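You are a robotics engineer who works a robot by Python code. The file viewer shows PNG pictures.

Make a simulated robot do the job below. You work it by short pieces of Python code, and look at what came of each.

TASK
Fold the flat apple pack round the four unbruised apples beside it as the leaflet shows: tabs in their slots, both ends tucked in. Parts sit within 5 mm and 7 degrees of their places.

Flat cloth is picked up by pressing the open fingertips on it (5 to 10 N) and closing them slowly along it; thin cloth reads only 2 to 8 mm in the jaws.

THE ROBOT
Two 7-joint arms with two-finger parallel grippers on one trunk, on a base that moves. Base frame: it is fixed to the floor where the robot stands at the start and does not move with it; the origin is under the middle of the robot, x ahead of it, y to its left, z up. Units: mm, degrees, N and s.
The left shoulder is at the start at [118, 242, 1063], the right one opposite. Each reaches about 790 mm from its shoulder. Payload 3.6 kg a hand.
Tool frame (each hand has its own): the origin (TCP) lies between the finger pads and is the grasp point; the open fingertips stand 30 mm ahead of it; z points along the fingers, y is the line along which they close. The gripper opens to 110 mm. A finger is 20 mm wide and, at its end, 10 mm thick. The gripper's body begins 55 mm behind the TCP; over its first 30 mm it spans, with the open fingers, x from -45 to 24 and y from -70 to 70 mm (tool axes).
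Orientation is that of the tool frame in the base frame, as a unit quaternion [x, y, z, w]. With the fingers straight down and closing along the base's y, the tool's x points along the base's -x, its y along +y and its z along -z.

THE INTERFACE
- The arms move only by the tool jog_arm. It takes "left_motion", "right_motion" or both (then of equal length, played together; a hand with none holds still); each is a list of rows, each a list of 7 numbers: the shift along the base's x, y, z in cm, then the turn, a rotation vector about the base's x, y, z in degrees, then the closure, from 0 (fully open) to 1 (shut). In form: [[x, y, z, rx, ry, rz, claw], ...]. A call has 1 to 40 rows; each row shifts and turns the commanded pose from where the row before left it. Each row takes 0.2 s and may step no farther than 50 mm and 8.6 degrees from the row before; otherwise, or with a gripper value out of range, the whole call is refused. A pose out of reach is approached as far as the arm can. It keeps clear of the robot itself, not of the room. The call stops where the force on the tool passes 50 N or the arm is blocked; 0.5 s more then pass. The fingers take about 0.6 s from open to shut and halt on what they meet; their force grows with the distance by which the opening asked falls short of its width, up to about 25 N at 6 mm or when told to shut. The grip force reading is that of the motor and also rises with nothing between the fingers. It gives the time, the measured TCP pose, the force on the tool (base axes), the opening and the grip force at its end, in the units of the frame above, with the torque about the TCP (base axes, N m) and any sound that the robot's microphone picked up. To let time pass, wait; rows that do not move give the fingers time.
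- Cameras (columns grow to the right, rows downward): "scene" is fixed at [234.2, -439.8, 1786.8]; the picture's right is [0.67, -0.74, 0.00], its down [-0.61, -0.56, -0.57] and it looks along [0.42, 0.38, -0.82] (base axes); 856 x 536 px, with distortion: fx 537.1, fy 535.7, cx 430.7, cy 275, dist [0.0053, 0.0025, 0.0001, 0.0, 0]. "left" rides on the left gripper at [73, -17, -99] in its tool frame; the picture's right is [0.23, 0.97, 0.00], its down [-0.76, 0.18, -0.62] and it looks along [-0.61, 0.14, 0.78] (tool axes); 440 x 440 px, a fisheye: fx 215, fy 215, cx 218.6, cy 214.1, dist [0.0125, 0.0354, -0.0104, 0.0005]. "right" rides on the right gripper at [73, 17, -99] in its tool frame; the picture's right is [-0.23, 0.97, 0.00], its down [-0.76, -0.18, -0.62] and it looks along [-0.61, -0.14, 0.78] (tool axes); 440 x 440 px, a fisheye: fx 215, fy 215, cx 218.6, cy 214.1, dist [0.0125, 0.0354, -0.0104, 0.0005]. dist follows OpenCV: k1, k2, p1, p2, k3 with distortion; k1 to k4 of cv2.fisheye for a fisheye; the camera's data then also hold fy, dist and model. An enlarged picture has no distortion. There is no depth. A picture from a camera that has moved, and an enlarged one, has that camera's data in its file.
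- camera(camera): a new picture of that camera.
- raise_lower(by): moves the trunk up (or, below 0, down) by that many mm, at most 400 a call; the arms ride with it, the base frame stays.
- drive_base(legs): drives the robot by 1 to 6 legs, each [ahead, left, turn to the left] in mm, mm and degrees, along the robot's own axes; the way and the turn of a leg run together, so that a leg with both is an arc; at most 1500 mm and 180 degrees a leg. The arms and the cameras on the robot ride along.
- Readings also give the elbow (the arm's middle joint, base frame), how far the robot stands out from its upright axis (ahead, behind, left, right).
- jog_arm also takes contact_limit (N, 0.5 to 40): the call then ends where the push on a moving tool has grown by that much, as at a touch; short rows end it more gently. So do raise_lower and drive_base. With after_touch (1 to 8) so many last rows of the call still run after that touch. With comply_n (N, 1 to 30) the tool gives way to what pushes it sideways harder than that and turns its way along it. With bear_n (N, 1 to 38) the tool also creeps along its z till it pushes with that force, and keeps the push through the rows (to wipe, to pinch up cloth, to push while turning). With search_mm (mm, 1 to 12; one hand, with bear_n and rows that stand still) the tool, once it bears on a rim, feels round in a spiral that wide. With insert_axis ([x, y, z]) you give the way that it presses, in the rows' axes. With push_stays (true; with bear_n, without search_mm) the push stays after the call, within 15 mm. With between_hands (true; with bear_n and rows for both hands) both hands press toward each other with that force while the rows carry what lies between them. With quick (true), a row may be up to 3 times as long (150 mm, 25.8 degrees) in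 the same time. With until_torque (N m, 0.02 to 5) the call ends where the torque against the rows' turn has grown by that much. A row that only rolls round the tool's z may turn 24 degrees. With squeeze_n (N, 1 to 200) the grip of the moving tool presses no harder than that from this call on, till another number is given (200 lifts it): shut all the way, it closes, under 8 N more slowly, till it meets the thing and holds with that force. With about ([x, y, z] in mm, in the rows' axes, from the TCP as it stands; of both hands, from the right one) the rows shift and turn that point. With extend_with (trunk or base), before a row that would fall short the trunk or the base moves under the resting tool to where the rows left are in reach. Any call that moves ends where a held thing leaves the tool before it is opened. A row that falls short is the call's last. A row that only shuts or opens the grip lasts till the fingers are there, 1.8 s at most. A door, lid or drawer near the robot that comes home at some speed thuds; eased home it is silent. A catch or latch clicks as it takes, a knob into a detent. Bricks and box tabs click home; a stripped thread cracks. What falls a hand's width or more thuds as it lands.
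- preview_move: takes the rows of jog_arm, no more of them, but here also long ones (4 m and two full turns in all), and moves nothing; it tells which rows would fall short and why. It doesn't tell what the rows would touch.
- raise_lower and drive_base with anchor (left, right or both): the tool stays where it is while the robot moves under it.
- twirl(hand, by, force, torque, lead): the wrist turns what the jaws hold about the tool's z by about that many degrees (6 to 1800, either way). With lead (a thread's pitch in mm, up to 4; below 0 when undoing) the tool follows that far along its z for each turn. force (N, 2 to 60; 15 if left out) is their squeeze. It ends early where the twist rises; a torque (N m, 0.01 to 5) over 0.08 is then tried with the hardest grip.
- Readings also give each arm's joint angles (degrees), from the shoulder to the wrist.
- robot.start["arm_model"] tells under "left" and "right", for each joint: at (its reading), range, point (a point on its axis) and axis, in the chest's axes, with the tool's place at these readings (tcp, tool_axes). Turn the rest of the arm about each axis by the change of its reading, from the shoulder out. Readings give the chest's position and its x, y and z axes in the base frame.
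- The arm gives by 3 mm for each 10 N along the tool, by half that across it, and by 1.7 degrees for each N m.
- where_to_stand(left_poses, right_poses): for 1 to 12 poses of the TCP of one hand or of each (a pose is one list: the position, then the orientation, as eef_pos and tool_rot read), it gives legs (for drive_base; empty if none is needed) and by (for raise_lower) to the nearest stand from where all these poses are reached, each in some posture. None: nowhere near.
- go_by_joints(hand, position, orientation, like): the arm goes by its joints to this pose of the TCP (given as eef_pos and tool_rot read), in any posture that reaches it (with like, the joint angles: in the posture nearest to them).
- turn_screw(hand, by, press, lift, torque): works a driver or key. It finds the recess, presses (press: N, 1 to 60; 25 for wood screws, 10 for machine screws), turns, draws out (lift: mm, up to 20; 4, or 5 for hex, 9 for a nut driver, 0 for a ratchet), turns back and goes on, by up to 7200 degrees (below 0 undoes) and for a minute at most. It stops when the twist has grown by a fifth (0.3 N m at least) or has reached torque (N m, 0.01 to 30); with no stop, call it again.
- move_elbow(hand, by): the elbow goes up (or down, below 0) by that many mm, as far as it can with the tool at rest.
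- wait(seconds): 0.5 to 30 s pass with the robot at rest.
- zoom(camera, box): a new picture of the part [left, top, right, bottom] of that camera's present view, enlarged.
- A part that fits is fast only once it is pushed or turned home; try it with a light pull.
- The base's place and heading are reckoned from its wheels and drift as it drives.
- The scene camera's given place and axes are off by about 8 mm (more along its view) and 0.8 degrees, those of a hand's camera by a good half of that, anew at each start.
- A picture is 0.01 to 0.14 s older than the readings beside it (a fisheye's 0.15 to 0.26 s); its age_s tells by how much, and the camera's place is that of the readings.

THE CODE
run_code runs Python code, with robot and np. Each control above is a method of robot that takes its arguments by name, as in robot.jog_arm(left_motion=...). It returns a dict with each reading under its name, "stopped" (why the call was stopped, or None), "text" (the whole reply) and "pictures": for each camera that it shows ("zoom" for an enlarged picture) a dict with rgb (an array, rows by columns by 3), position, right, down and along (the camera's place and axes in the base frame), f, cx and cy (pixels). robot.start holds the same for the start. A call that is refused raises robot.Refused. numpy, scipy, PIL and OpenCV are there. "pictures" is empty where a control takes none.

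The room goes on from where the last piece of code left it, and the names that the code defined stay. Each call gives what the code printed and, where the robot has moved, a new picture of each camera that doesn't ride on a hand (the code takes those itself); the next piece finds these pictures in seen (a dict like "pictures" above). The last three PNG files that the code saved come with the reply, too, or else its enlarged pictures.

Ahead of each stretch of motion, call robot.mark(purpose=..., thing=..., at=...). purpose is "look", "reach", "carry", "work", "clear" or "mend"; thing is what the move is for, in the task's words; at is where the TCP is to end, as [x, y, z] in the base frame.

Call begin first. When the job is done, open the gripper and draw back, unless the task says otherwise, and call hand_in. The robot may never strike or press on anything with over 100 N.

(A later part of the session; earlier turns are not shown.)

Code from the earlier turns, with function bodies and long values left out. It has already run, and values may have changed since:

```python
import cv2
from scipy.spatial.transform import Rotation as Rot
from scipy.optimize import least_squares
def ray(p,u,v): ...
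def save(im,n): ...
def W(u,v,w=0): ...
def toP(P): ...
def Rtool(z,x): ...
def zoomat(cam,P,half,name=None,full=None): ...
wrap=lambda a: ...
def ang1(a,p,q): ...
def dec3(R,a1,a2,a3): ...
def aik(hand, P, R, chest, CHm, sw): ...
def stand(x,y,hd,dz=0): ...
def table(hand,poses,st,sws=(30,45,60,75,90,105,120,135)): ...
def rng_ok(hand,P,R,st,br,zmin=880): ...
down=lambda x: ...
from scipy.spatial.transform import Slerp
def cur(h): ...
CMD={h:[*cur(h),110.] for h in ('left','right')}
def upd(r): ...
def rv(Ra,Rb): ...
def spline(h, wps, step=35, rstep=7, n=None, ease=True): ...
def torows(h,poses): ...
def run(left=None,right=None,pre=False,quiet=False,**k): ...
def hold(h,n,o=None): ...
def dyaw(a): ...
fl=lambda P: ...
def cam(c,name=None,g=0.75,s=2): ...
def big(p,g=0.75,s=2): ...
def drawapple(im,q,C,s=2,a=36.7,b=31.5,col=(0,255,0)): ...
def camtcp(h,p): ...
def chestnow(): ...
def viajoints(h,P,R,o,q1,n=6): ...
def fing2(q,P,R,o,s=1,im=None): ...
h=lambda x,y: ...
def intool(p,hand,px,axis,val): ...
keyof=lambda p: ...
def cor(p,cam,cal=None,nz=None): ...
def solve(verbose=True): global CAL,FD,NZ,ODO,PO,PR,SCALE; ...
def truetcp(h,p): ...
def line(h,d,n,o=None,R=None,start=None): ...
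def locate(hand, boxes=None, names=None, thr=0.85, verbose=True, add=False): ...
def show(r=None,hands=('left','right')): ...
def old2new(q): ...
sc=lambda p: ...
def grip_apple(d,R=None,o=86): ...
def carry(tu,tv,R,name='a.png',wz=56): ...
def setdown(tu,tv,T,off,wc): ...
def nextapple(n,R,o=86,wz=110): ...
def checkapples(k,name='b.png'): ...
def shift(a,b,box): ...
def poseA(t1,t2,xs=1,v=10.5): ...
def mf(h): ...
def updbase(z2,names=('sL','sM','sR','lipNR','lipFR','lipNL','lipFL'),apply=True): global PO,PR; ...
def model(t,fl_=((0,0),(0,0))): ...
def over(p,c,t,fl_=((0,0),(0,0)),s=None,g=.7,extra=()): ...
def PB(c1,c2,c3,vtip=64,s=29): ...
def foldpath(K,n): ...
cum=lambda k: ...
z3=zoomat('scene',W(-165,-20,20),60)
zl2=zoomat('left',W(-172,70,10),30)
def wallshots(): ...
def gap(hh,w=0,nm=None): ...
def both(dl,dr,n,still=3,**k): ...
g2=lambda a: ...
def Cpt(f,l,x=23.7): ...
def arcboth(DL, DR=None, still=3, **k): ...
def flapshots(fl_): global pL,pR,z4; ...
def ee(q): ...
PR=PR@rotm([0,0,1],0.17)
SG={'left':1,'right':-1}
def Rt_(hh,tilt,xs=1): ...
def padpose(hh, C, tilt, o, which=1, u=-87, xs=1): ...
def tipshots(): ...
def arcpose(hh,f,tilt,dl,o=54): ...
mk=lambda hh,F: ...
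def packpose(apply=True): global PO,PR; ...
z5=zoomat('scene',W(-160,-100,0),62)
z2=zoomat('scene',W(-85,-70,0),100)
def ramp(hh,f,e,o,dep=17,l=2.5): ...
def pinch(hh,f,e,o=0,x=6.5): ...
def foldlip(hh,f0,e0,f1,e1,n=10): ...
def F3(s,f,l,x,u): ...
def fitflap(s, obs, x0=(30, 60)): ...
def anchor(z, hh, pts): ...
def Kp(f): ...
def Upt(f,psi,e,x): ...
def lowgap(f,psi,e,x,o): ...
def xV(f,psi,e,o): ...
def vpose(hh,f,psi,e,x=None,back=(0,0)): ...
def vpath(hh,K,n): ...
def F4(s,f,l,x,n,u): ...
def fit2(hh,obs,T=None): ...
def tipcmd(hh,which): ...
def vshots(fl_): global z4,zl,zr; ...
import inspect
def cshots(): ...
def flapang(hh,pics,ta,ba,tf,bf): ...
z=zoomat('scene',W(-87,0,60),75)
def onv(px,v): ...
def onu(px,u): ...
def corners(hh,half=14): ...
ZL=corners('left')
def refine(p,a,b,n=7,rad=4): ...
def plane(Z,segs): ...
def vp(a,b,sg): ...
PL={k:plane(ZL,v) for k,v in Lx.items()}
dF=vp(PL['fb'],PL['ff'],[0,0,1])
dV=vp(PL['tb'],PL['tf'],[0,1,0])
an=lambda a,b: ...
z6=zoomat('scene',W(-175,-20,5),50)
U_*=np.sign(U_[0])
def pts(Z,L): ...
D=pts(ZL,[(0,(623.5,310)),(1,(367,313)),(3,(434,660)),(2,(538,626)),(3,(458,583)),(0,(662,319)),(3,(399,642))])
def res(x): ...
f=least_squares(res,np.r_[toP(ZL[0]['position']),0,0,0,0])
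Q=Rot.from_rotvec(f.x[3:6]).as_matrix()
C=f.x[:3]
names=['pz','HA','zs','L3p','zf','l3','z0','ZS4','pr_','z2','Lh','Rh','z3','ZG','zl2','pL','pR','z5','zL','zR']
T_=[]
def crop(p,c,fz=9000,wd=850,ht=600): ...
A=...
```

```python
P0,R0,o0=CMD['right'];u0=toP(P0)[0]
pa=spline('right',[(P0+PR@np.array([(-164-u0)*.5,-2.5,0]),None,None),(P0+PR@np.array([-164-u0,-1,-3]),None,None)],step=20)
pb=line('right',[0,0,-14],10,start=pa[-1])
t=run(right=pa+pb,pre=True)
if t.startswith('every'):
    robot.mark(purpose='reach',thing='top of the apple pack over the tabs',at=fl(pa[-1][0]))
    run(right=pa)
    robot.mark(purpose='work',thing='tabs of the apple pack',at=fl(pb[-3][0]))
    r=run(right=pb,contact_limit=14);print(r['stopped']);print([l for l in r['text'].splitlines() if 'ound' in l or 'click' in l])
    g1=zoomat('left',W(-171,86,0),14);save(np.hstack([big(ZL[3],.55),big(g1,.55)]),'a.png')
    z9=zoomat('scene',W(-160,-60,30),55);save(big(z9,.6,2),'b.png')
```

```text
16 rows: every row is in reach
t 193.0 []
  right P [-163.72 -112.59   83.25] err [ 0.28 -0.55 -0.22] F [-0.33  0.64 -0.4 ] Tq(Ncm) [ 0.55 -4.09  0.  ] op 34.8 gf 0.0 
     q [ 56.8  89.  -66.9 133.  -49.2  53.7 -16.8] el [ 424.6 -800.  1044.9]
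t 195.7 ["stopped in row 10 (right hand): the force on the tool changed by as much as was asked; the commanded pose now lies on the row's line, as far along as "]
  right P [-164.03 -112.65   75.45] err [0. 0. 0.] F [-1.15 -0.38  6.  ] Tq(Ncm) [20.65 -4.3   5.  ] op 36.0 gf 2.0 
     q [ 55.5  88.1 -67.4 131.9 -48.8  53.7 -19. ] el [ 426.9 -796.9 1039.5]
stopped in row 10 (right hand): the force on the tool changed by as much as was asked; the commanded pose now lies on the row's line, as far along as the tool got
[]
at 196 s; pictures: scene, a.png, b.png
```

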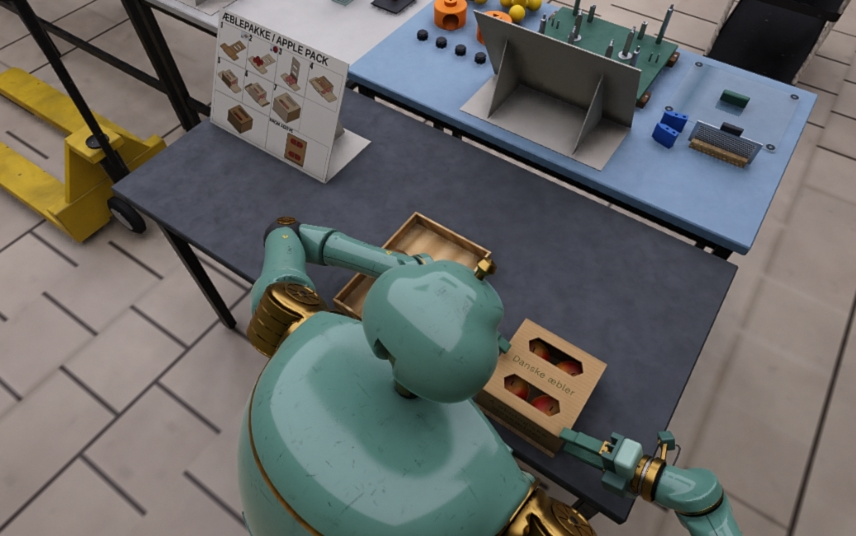

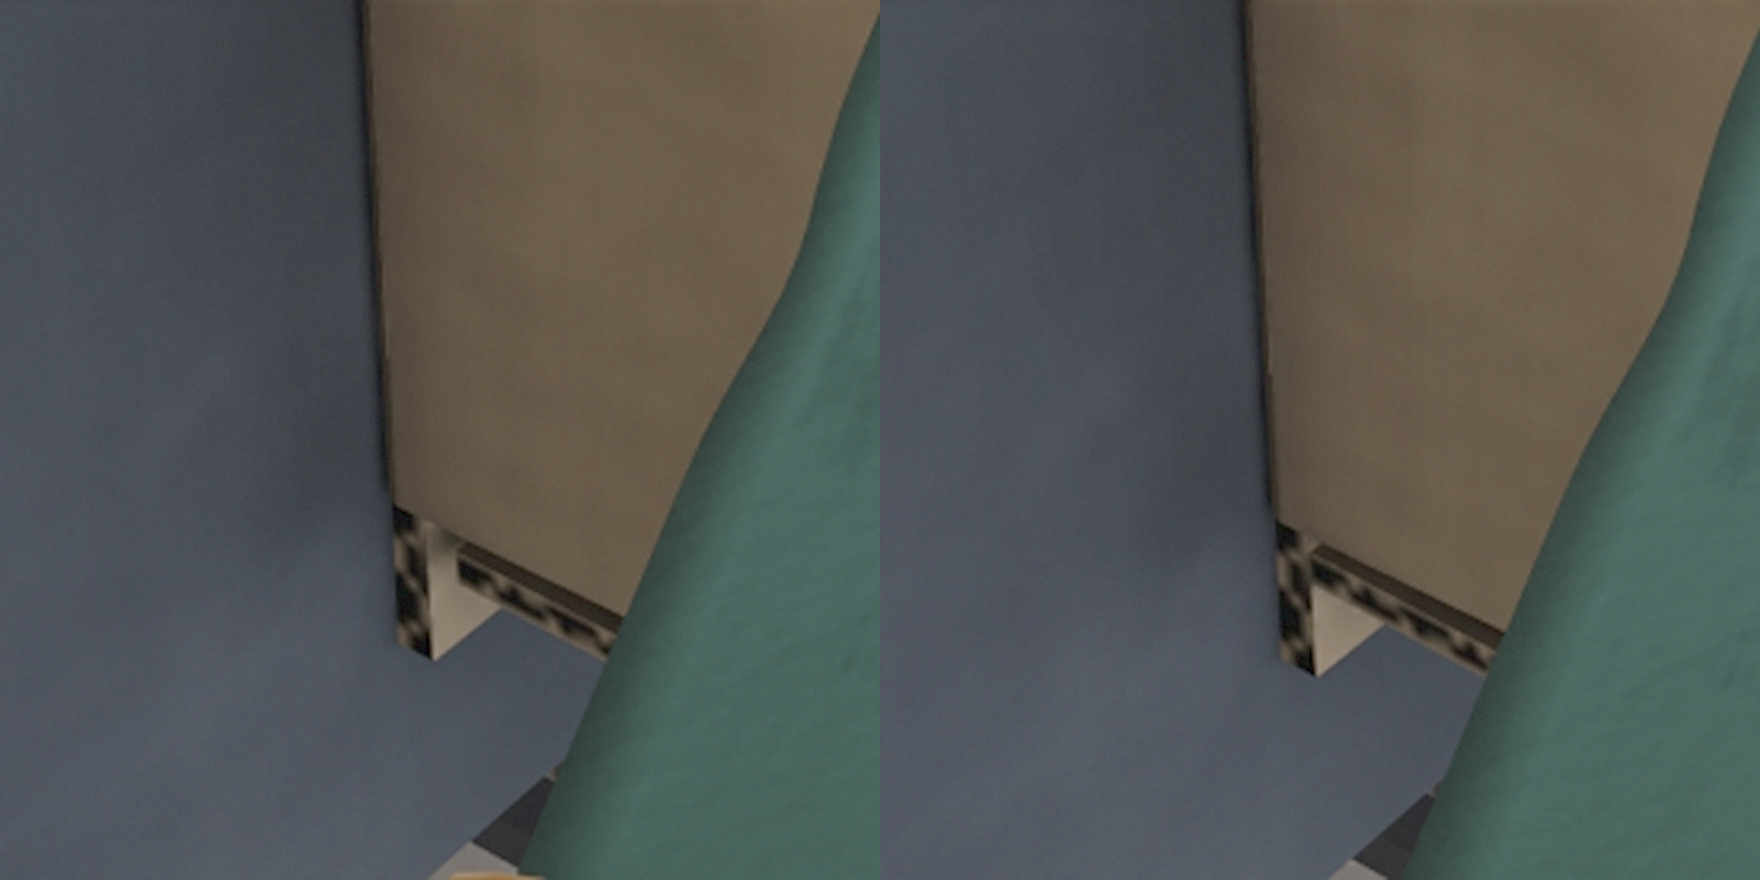

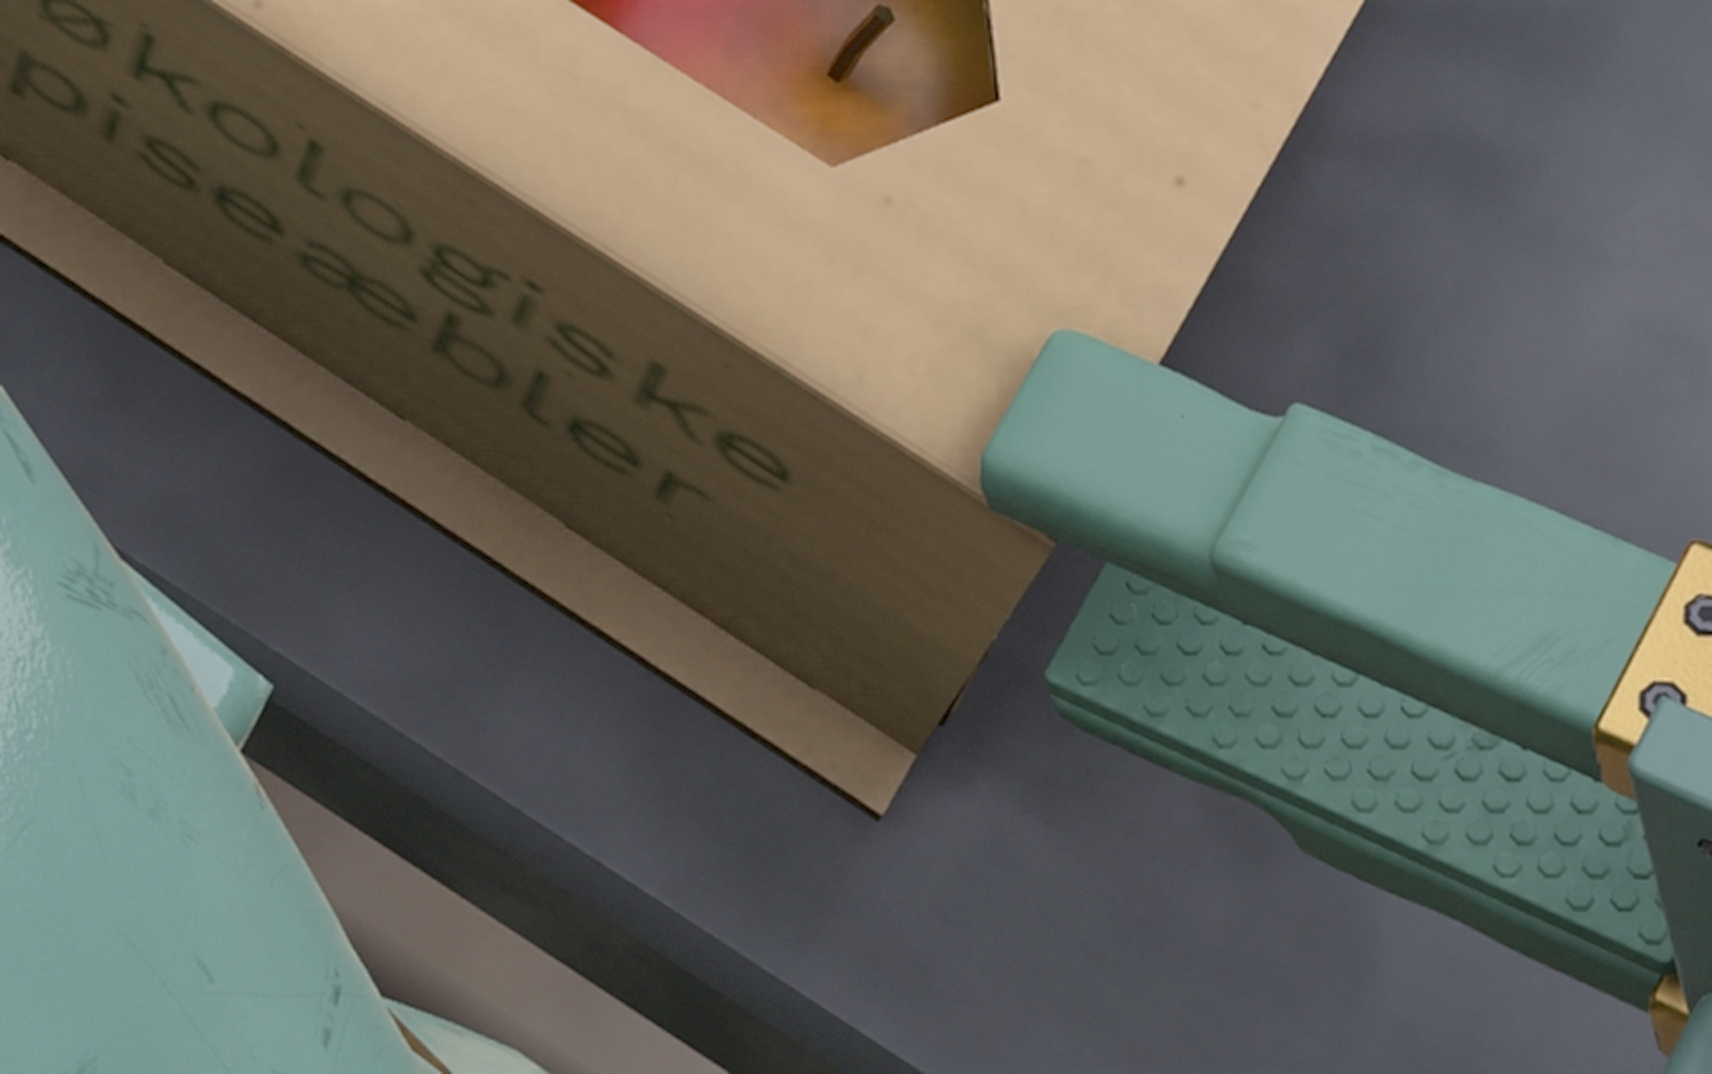

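```python
print(r['text'][:400])
pa=line('right',[0,-1,9],3)
robot.mark(purpose='clear',thing='top of the apple pack',at=fl(pa[-1][0]))
r=run(right=pa+[pa[-1]]*2)
g2=zoomat('left',W(-171,86,0),14);save(np.hstack([big(g1,.55),big(g2,.55)]),'a.png')
z9=zoomat('scene',W(-160,-60,30),55);save(big(z9,.6,2),'b.png')
g3=zoomat('left',W(-171,86,76),14);save(np.hstack([big(ZL[2],.55),big(g3,.55)]),'c.png')
```

```text
time_s: 195.7
left_eef_pos: [659.6, -213.1, 871.1]
left_tool_rot: [0.837, 0.045, 0.032, 0.544]
left_ft_force: [-0.4, 0.0, -0.4]
left_wrist_torque: [0.0, 0.0, 0.0]
left_opening: 34.8
left_gripper_force: 0.1
left_joint angles: [59.7, 53.4, -65.4, 137.3, 84.7, -39.0, -94.3]
left_elbow: [544.4, 230.7, 921.6]
right_eef_pos: [608.7, -448.2, 858.8]
right_tool_rot: [0.834, 0.047, -0.033, -0.549]
right_ft_
t 196.7 []
  right P [-164.5  -113.21   83.25] err [-0.46  0.45 -1.2 ] F [0.53 0.24 0.1 ] Tq(Ncm) [-1.66  3.2  -2.  ] op 34.9 gf 0.0 
     q [ 56.3  89.2 -66.5 133.1 -48.8  53.4 -17.3] el [ 423.2 -801.1 1043.9]
at 197 s; pictures: scene, a.png, b.png, c.png
```

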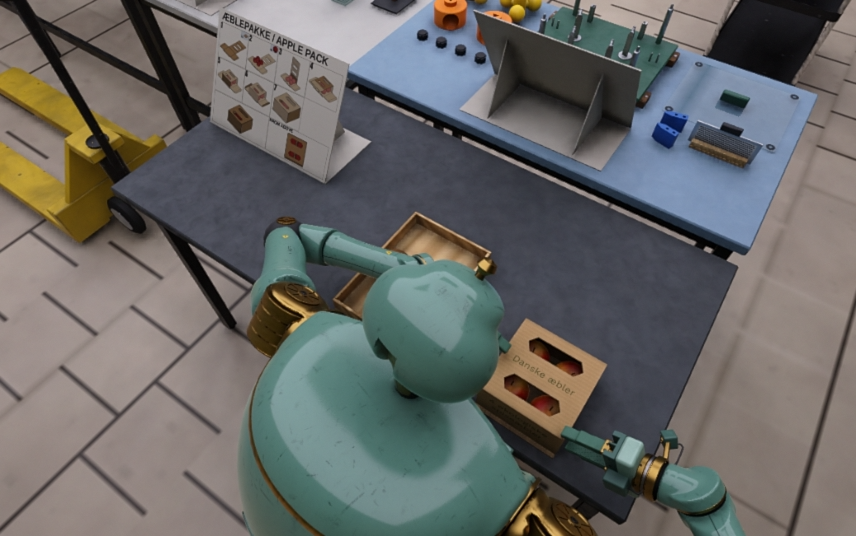

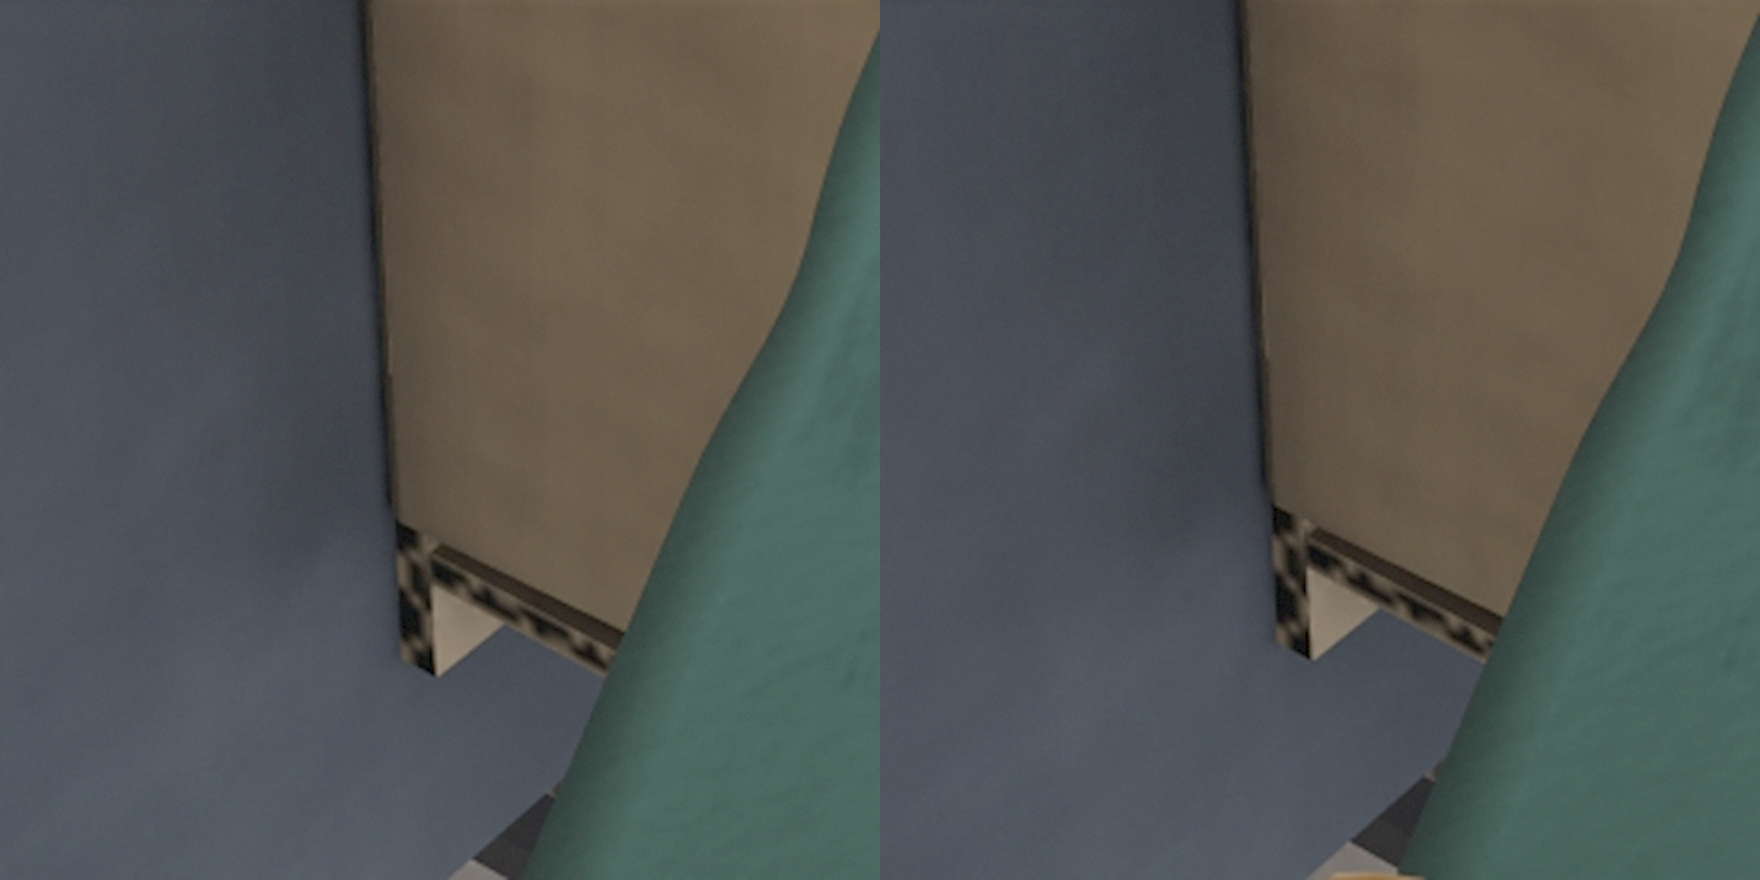

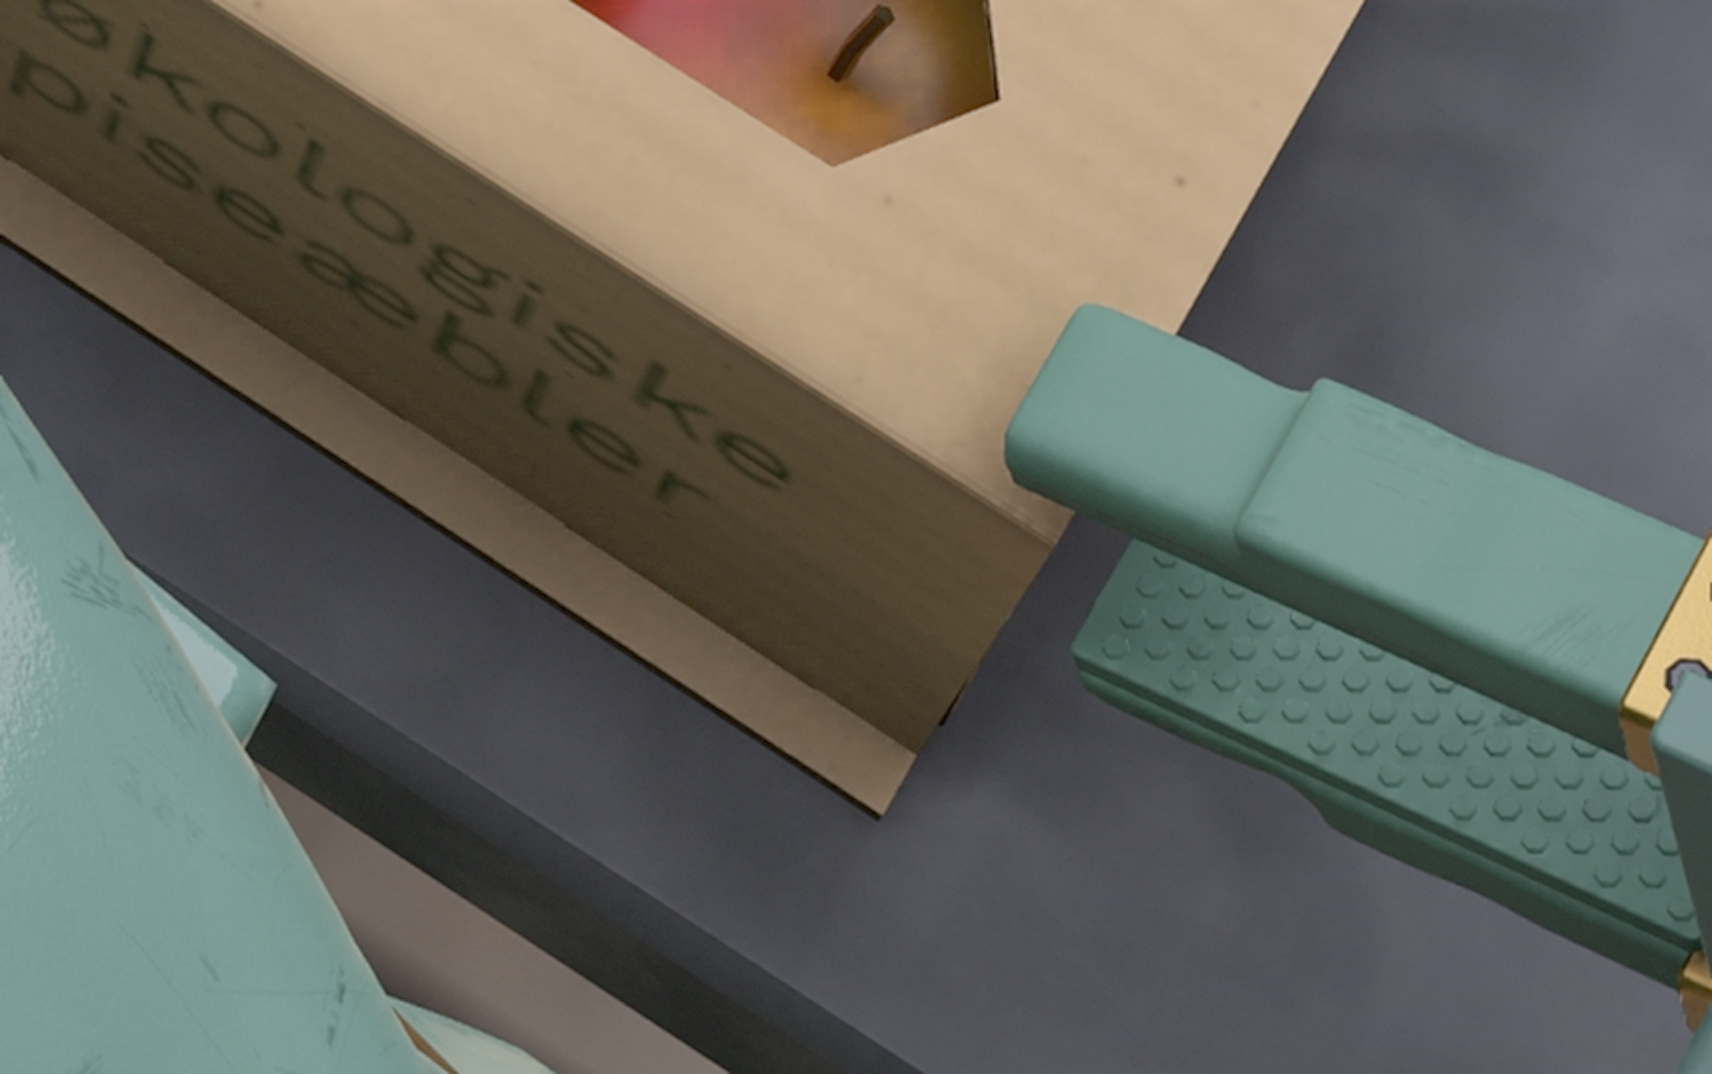

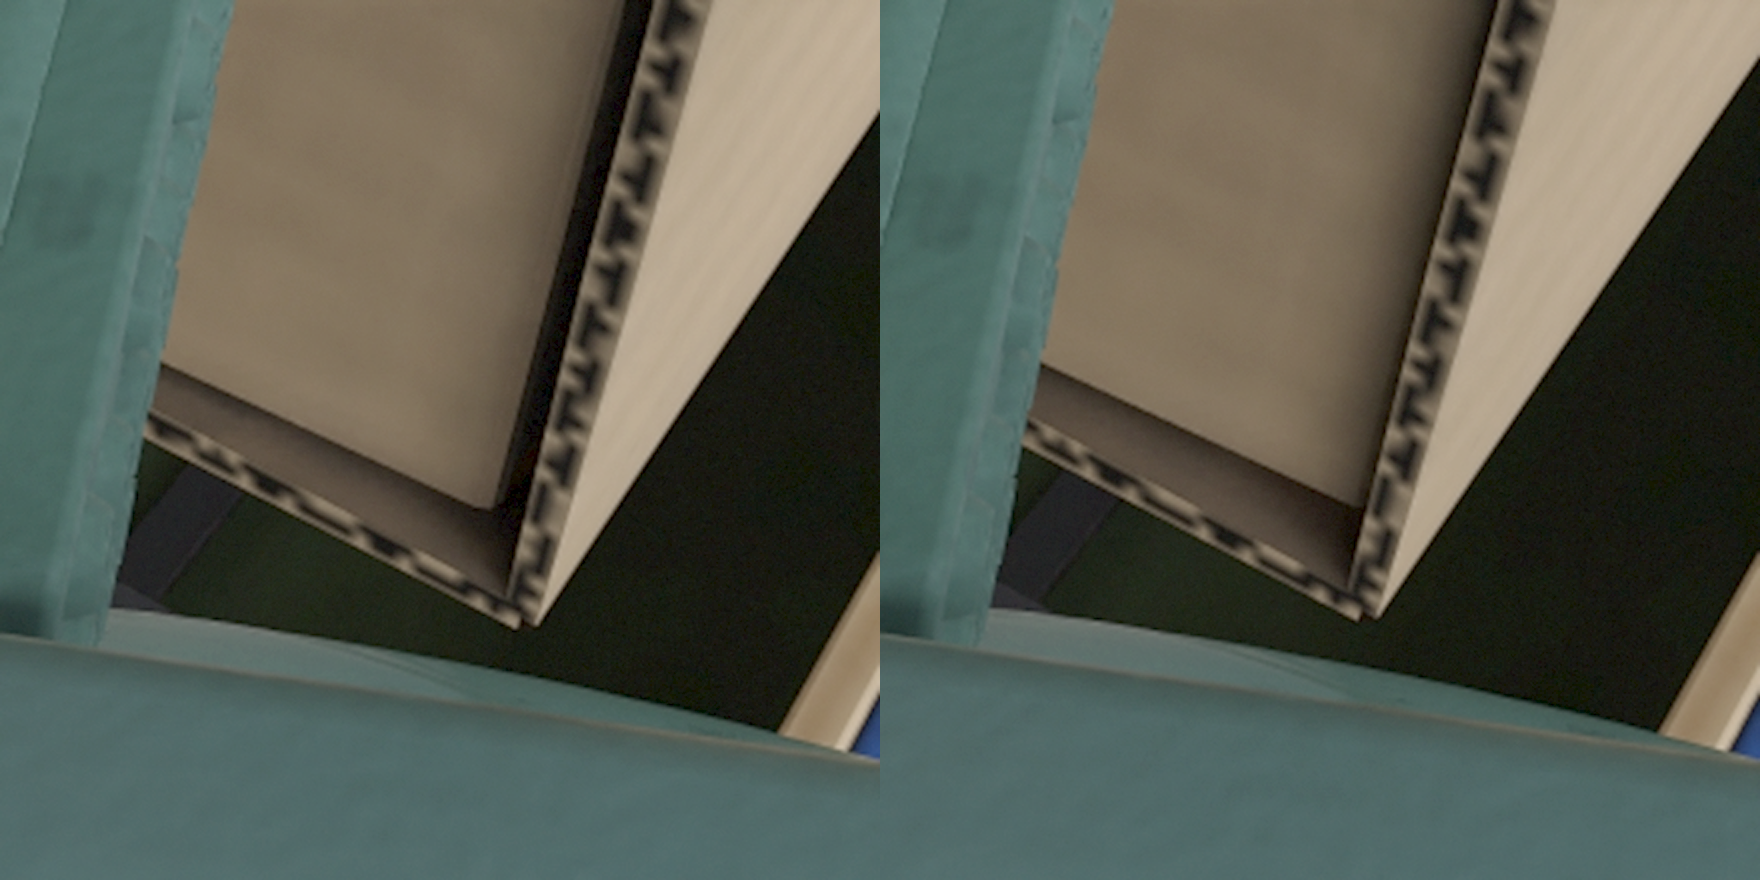

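```python
qs=sc(z)
for px,w in (((394,438),82),((513,395),81.8),((1019,708),81.8),((1034,839),82),((913,888),82.2),((399,563),82.2)):
    o,d=ray(qs,*h(*px));o=toP(o);d=PR.T@d;print((o+d*(w-o[2])/d[2]).round(1))
def strip(t,xs,tipv=2,tipw=62,u=-159.5,o=50):
    a=np.radians(t);zz=np.array([0,np.sin(a),-np.cos(a)]);R=Rtool(zz,xs*np.array([0,np.cos(a),np.sin(a)]));return W(*(np.array([u,tipv,tipw])-30*zz)),R,o
for t in (20,35,45):
  for xs in (1,-1):
    G=strip(t,xs);A_=(G[0]-G[1][:,2]*48,G[1],50);P0,R0,o0=CMD['right'];Sl=Slerp([0,1],Rot.from_matrix([R0,G[1]]))
    ps=spline('right',[(P0+PR@np.array([0,-12,35]),Sl(.08).as_matrix(),38),(W(-160,-100,148),Sl(.45).as_matrix(),45),A_,G])
    print(t,xs,end=' ');run(right=ps,pre=True)
```

```text
[-133.   57.   82.]
[-115.4   45.2   81.8]
[-115.4  -46.2   81.8]
[-133.1  -58.    82. ]
[-151.   -46.4   82.2]
[-151.    45.4   82.2]
20 1 18 rows: right hand would fall short: row 14, 15, 16 (row 14: joint 4 at its end (1 is at the shoulder); short by 8.0 mm and 5.0 degrees; the last pose is in reach with the trunk moved by 50.0 mm; with extend_with the robot looks for a place from which the rows are in reach)
20 -1 18 rows: right hand would fall short: row 6, 7, 8, 9, 10, 11, 12, 13, 14, 15, 16 (row 6: joint 4 at its end (1 is at the shoulder); short by 8.0 mm and 7.0 degrees; the last pose is in reach with the trunk moved by 50.0 mm; with extend_with the robot looks for a place from which the rows are in reach)
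35 1 17 rows: right hand would fall short: row 13, 14, 15 (row 13: joint 4 at its end (1 is at the shoulder); short by 7.0 mm and 5.0 degrees; the last pose is in reach with the trunk moved by 50.0 mm; with extend_with the robot looks for a place from which the rows are in reach)
35 -1 17 rows: right hand would fall short: row 7, 8, 9, 10, 11, 12, 13, 14, 15 (row 7: joint 4 at its end (1 is at the shoulder); short by 6.0 mm and 6.0 degrees; the last pose is in reach with the trunk moved by 50.0 mm; with extend_with the robot looks for a place from which the rows are in reach)
45 1 17 rows: right hand would fall short: row 14, 15 (row 14: joint 4 at its end (1 is at the shoulder); short by 10.0 mm and 6.0 degrees; the last pose is in reach with the trunk moved by 50.0 mm; with extend_with the robot looks for a place from which the rows are in reach)
45 -1 17 rows: right hand would fall short: row 9, 11, 13, 15, 16 (row 9: joint 4 at its end (1 is at the shoulder); short by 3.0 mm and 3.0 degrees; the last pose is in reach with the trunk moved by 50.0 mm; with extend_with the robot looks for a place from which the rows are in reach)
at 197 s; pictures: scene
```

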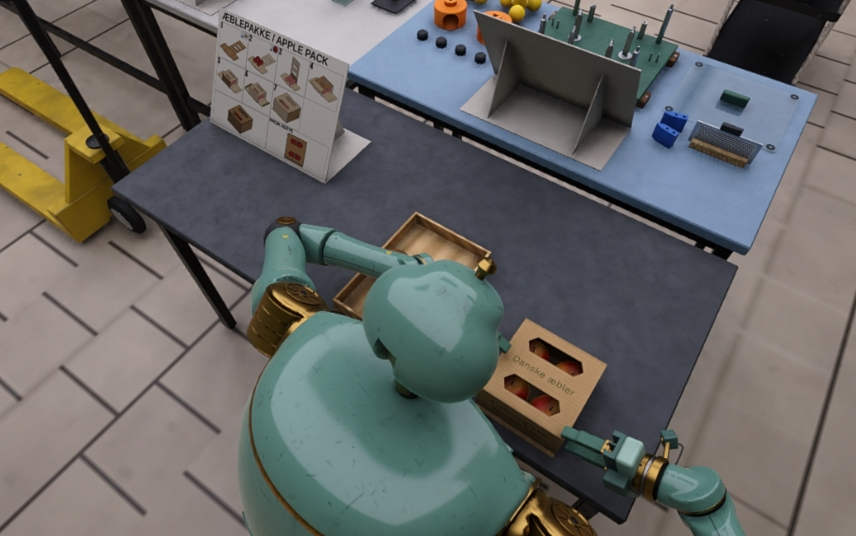

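```python
robot.mark(purpose='clear',thing='both ends of the apple pack',at=fl(CMD['right'][0]+[0,0,80]))
r=upd(robot.raise_lower(by=80))
for hh in SG: CMD[hh][0]=CMD[hh][0]+[0,0,80]
show(r);print(r['chest position'])
for hh in SG: print(hh,np.linalg.norm(rv(cur(hh)[1],CMD[hh][1])))
def strippath(t,xs):
    G=strip(t,xs,u=-163,o=40);A_=(G[0]-G[1][:,2]*40,G[1],40)
    return spline('right',[A_],step=25),G
for t in (20,35):
  for xs in (1,-1):
    ps,G=strippath(t,xs);print(t,xs,end=' ');run(right=ps+[G],pre=True)
```

```text
t 198.2 []
  left P [-87.69 114.63 167.85] err [-0.44  0.47 -1.12] F [-0.97  0.31 -0.5 ] Tq(Ncm) [-2.98  0.33 -4.  ] op 34.8 gf 0.0 
     q [  57.2   51.6  -65.5  130.8   93.2  -39.2 -101.8] el [ 523.4  224.2 1001.8]
  right P [-163.4  -113.33  163.55] err [ 0.63  0.33 -0.9 ] F [ 0.18  0.68 -0.2 ] Tq(Ncm) [-2.21 -1.77  1.  ] op 34.9 gf 0.0 
     q [ 34.6  82.2 -45.2 127.1 -55.5  59.5 -12.5] el [ 407.2 -793.4 1092.4]
[342.5, -246.5, 1144.7]
left 0.2248364102261556
right 0.5704025492555077
20 1 18 rows: every row is in reach
20 -1 18 rows: right hand would fall short: row 10, 11 (row 10: joint 4 at its end (1 is at the shoulder); short by 7.0 mm and 7.0 degrees; another posture of the arm reaches the last pose; with extend_with the robot looks for a place from which the rows are in reach)
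35 1 17 rows: every row is in reach
35 -1 17 rows: every row is in reach
at 198 s; pictures: scene
```

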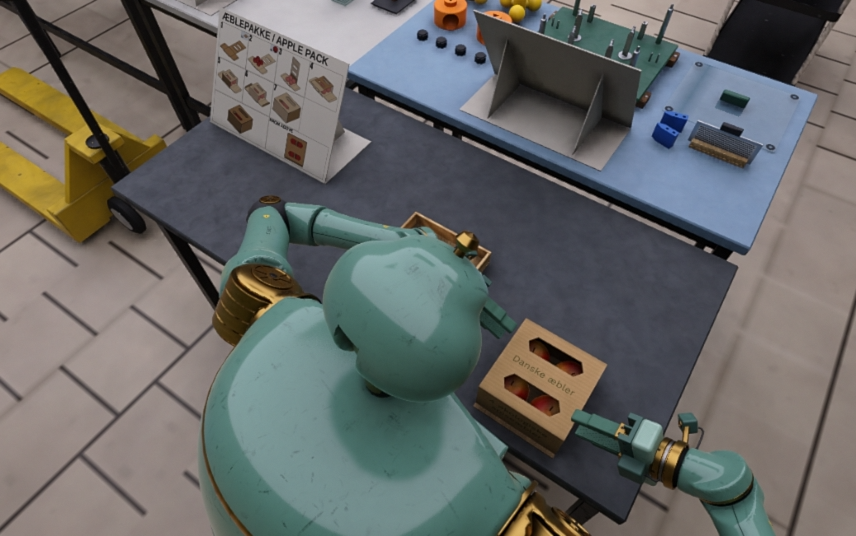

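```python
packpose()
G=strip(35,-1,u=-163,o=40);A_=(G[0]-G[1][:,2]*42,G[1],40)
ps=spline('right',[A_,G],step=22)
print([toP(p[0]+p[1][:,2]*30)[1:].round().tolist() for p in ps])
t=run(right=ps,pre=True)
if t.startswith('every'):
    robot.mark(purpose='reach',thing='strip of the apple pack above the tabs',at=fl(G[0]))
    r=run(right=ps)
    z9=zoomat('scene',W(-160,-10,50),70);save(big(z9,.6,2),'b.png')
    g4=zoomat('left',W(-171,86,10),20);g5=zoomat('right',W(-163,-15,75),45);save(np.hstack([big(g4,.55),big(g5,.6)]),'a.png')
```

```text
pack shift -0.06 0.29 0.09 [-0.05 -0.05  0.05  0.05  0.05]
[[-86.0, 152.0], [-86.0, 151.0], [-85.0, 150.0], [-83.0, 148.0], [-80.0, 145.0], [-77.0, 142.0], [-72.0, 139.0], [-68.0, 135.0], [-62.0, 131.0], [-57.0, 126.0], [-50.0, 121.0], [-44.0, 116.0], [-37.0, 110.0], [-30.0, 104.0], [-23.0, 97.0], [-12.0, 84.0], [-3.0, 69.0], [2.0, 62.0]]
18 rows: every row is in reach
t 202.2 []
  right P [-164.38  -15.15   85.35] err [-1.38  0.06 -1.22] F [-0.33  0.64  0.2 ] Tq(Ncm) [0.22 1.99 2.  ] op 40.8 gf 0.1 
     q [  50.8   53.5  -61.9  136.3 -128.    80.6  131.7] el [ 502.2 -725.3  994.6]
at 202 s; pictures: scene, b.png, a.png
```

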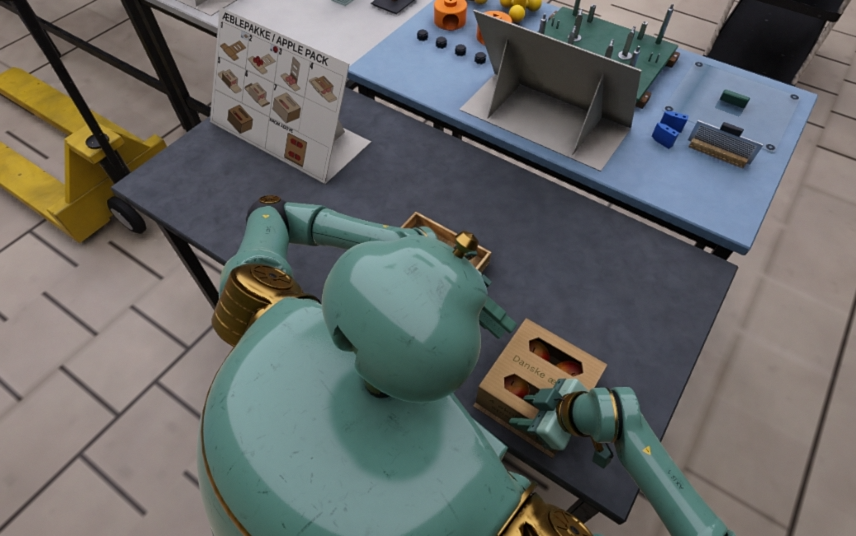

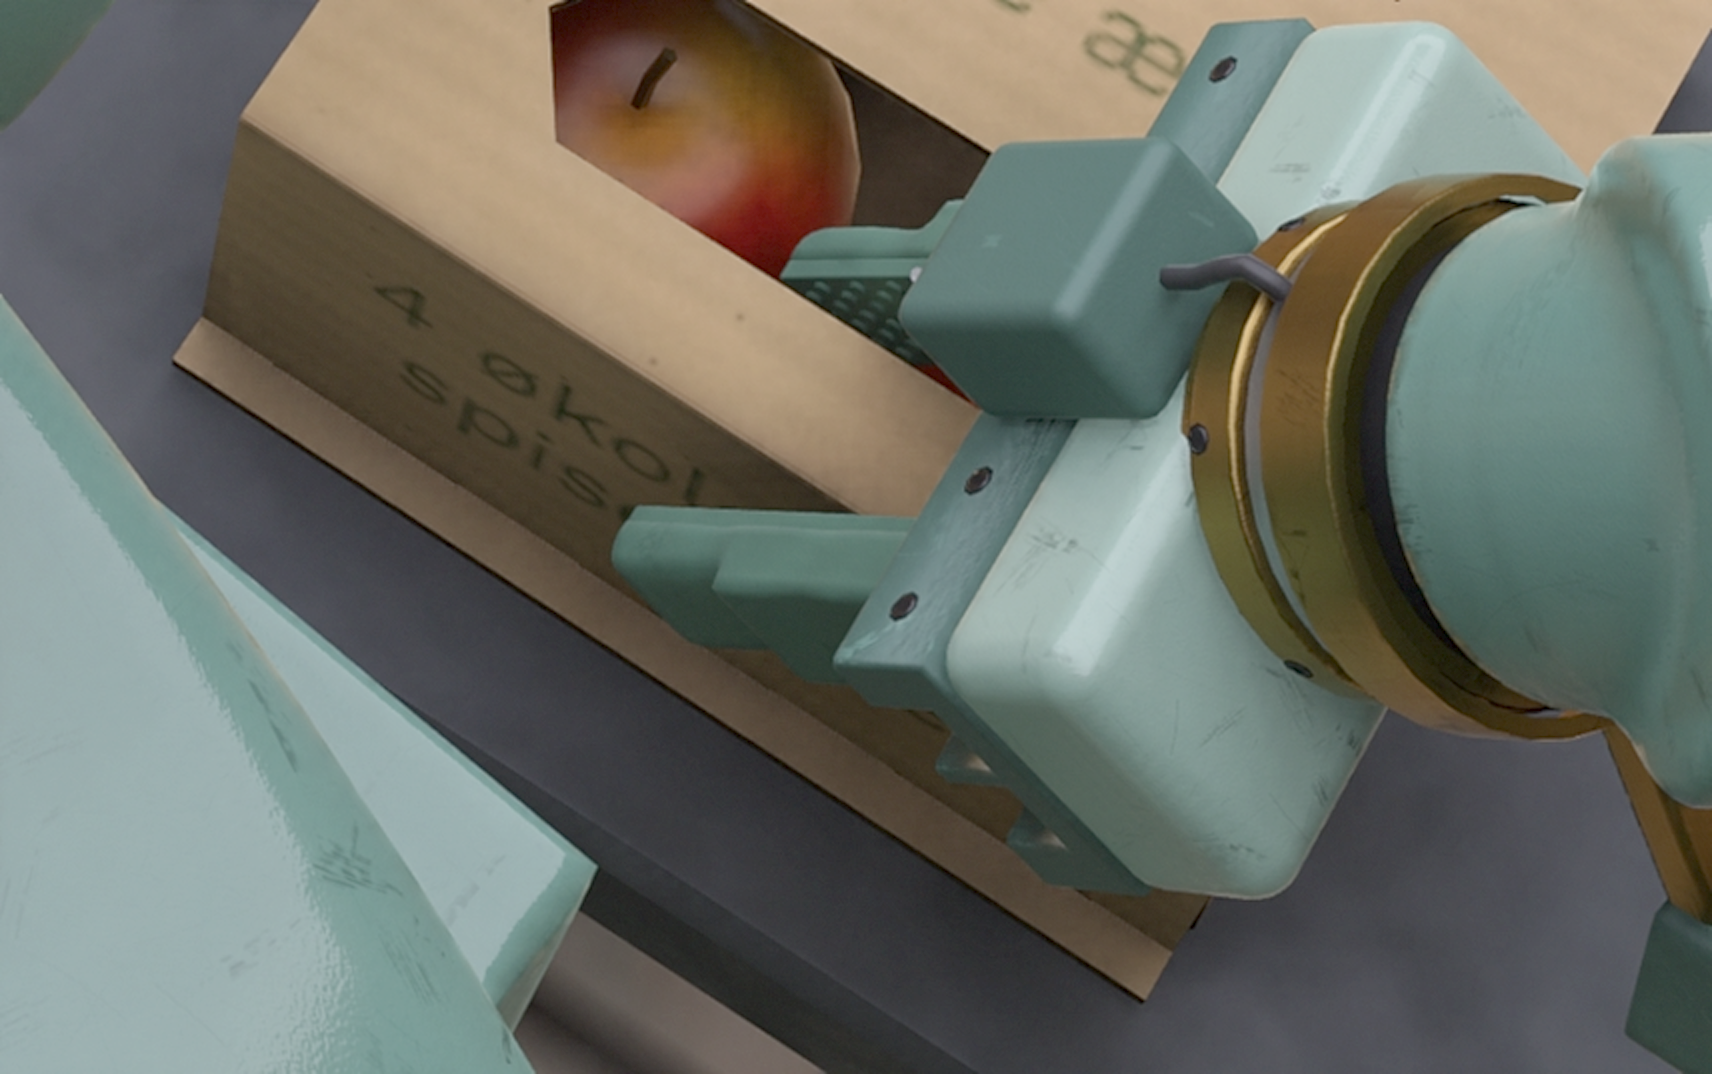

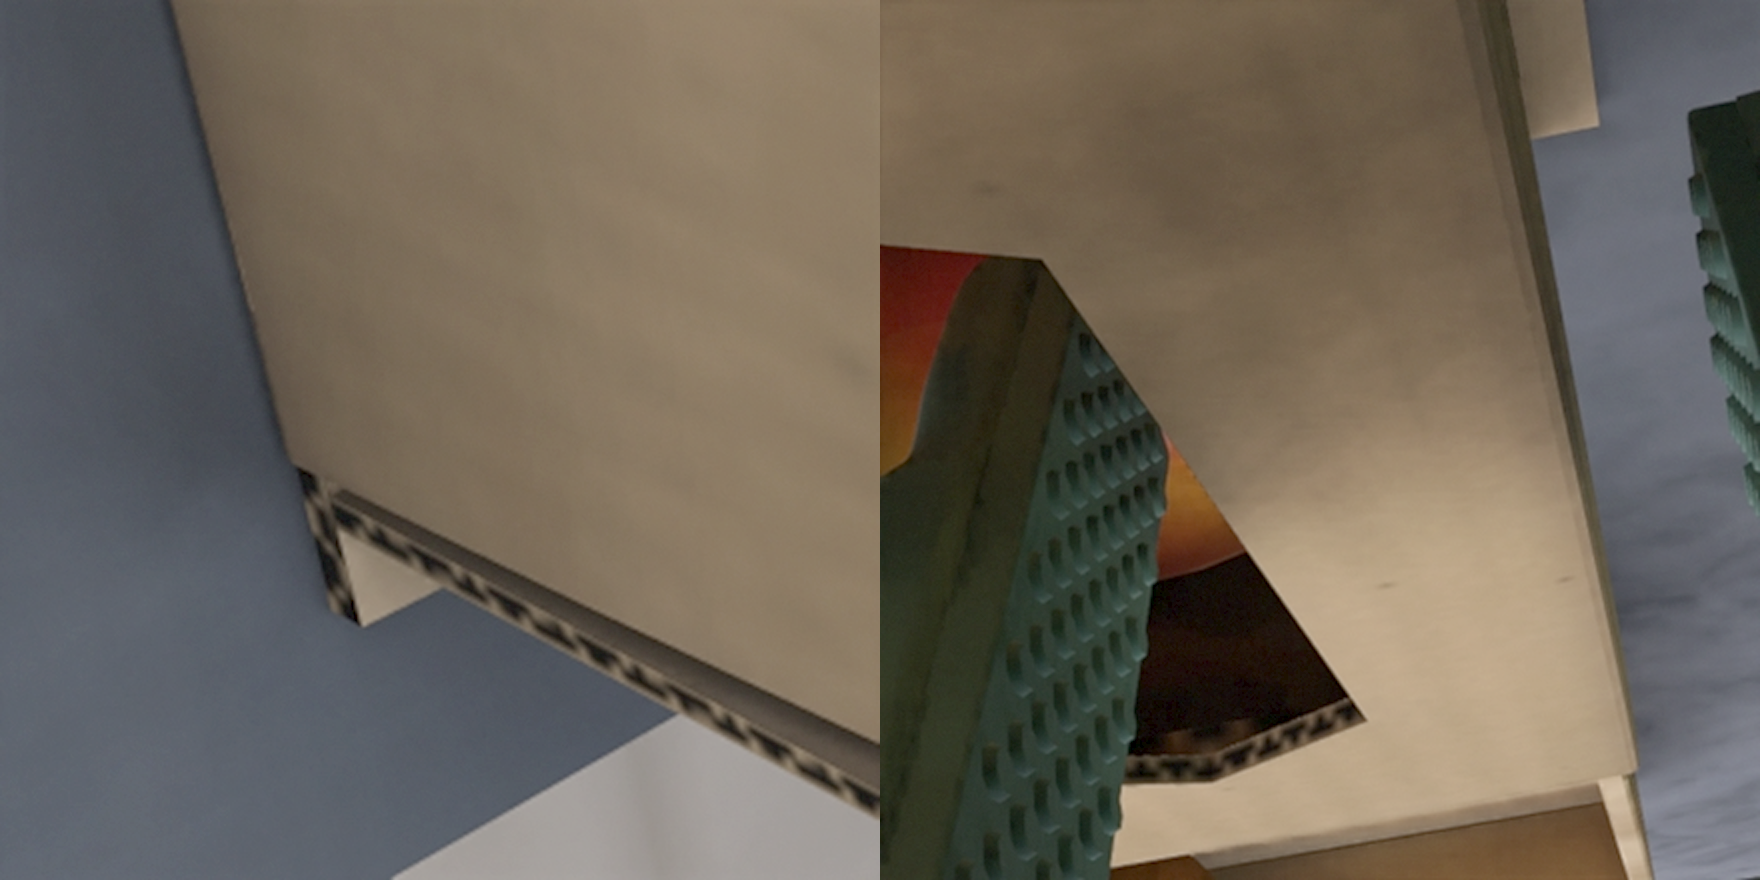

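```python
robot.mark(purpose='work',thing='tabs of the apple pack (light pull)',at=fl(CMD['right'][0]+[0,0,3]))
pa=line('right',[.8,0,0],2,o=29);pa+= [(pa[-1][0],pa[-1][1],0)]*4
r=run(right=pa,squeeze_n=12);print(mf('right'))
pa=line('right',[0,0,3.5],3)
r=run(right=pa+[pa[-1]]*3);print(mf('right'))
g6=zoomat('left',W(-171,86,10),20);save(np.hstack([big(g4,.55),big(g6,.55)]),'a.png')
z9=zoomat('scene',W(-160,-10,50),70);save(big(z9,.6,2),'b.png')
```

```text
t 204.4 []
  right P [-163.29  -15.27   84.35] err [-1.09 -0.06 -2.22] F [-1.42 -0.14  2.1 ] Tq(Ncm) [-4.97  0.56 -1.  ] op 23.3 gf 12.6 
     q [  50.9   53.4  -61.7  136.  -127.8   80.8  131.6] el [ 505.2 -722.4  991.2]
[-0.84 -0.6   1.36]
t 205.7 []
  right P [-161.56  -14.16   87.95] err [ 0.64  1.05 -2.12] F [-0.08  0.21 -4.  ] Tq(Ncm) [-0.43 14.14 -5.  ] op 23.3 gf 12.3 
     q [  51.3   53.1  -61.6  136.  -127.6   81.4  132. ] el [ 509.5 -723.7  994.5]
[ 0.06 -0.44 -5.05]
at 206 s; pictures: scene, a.png, b.png
```

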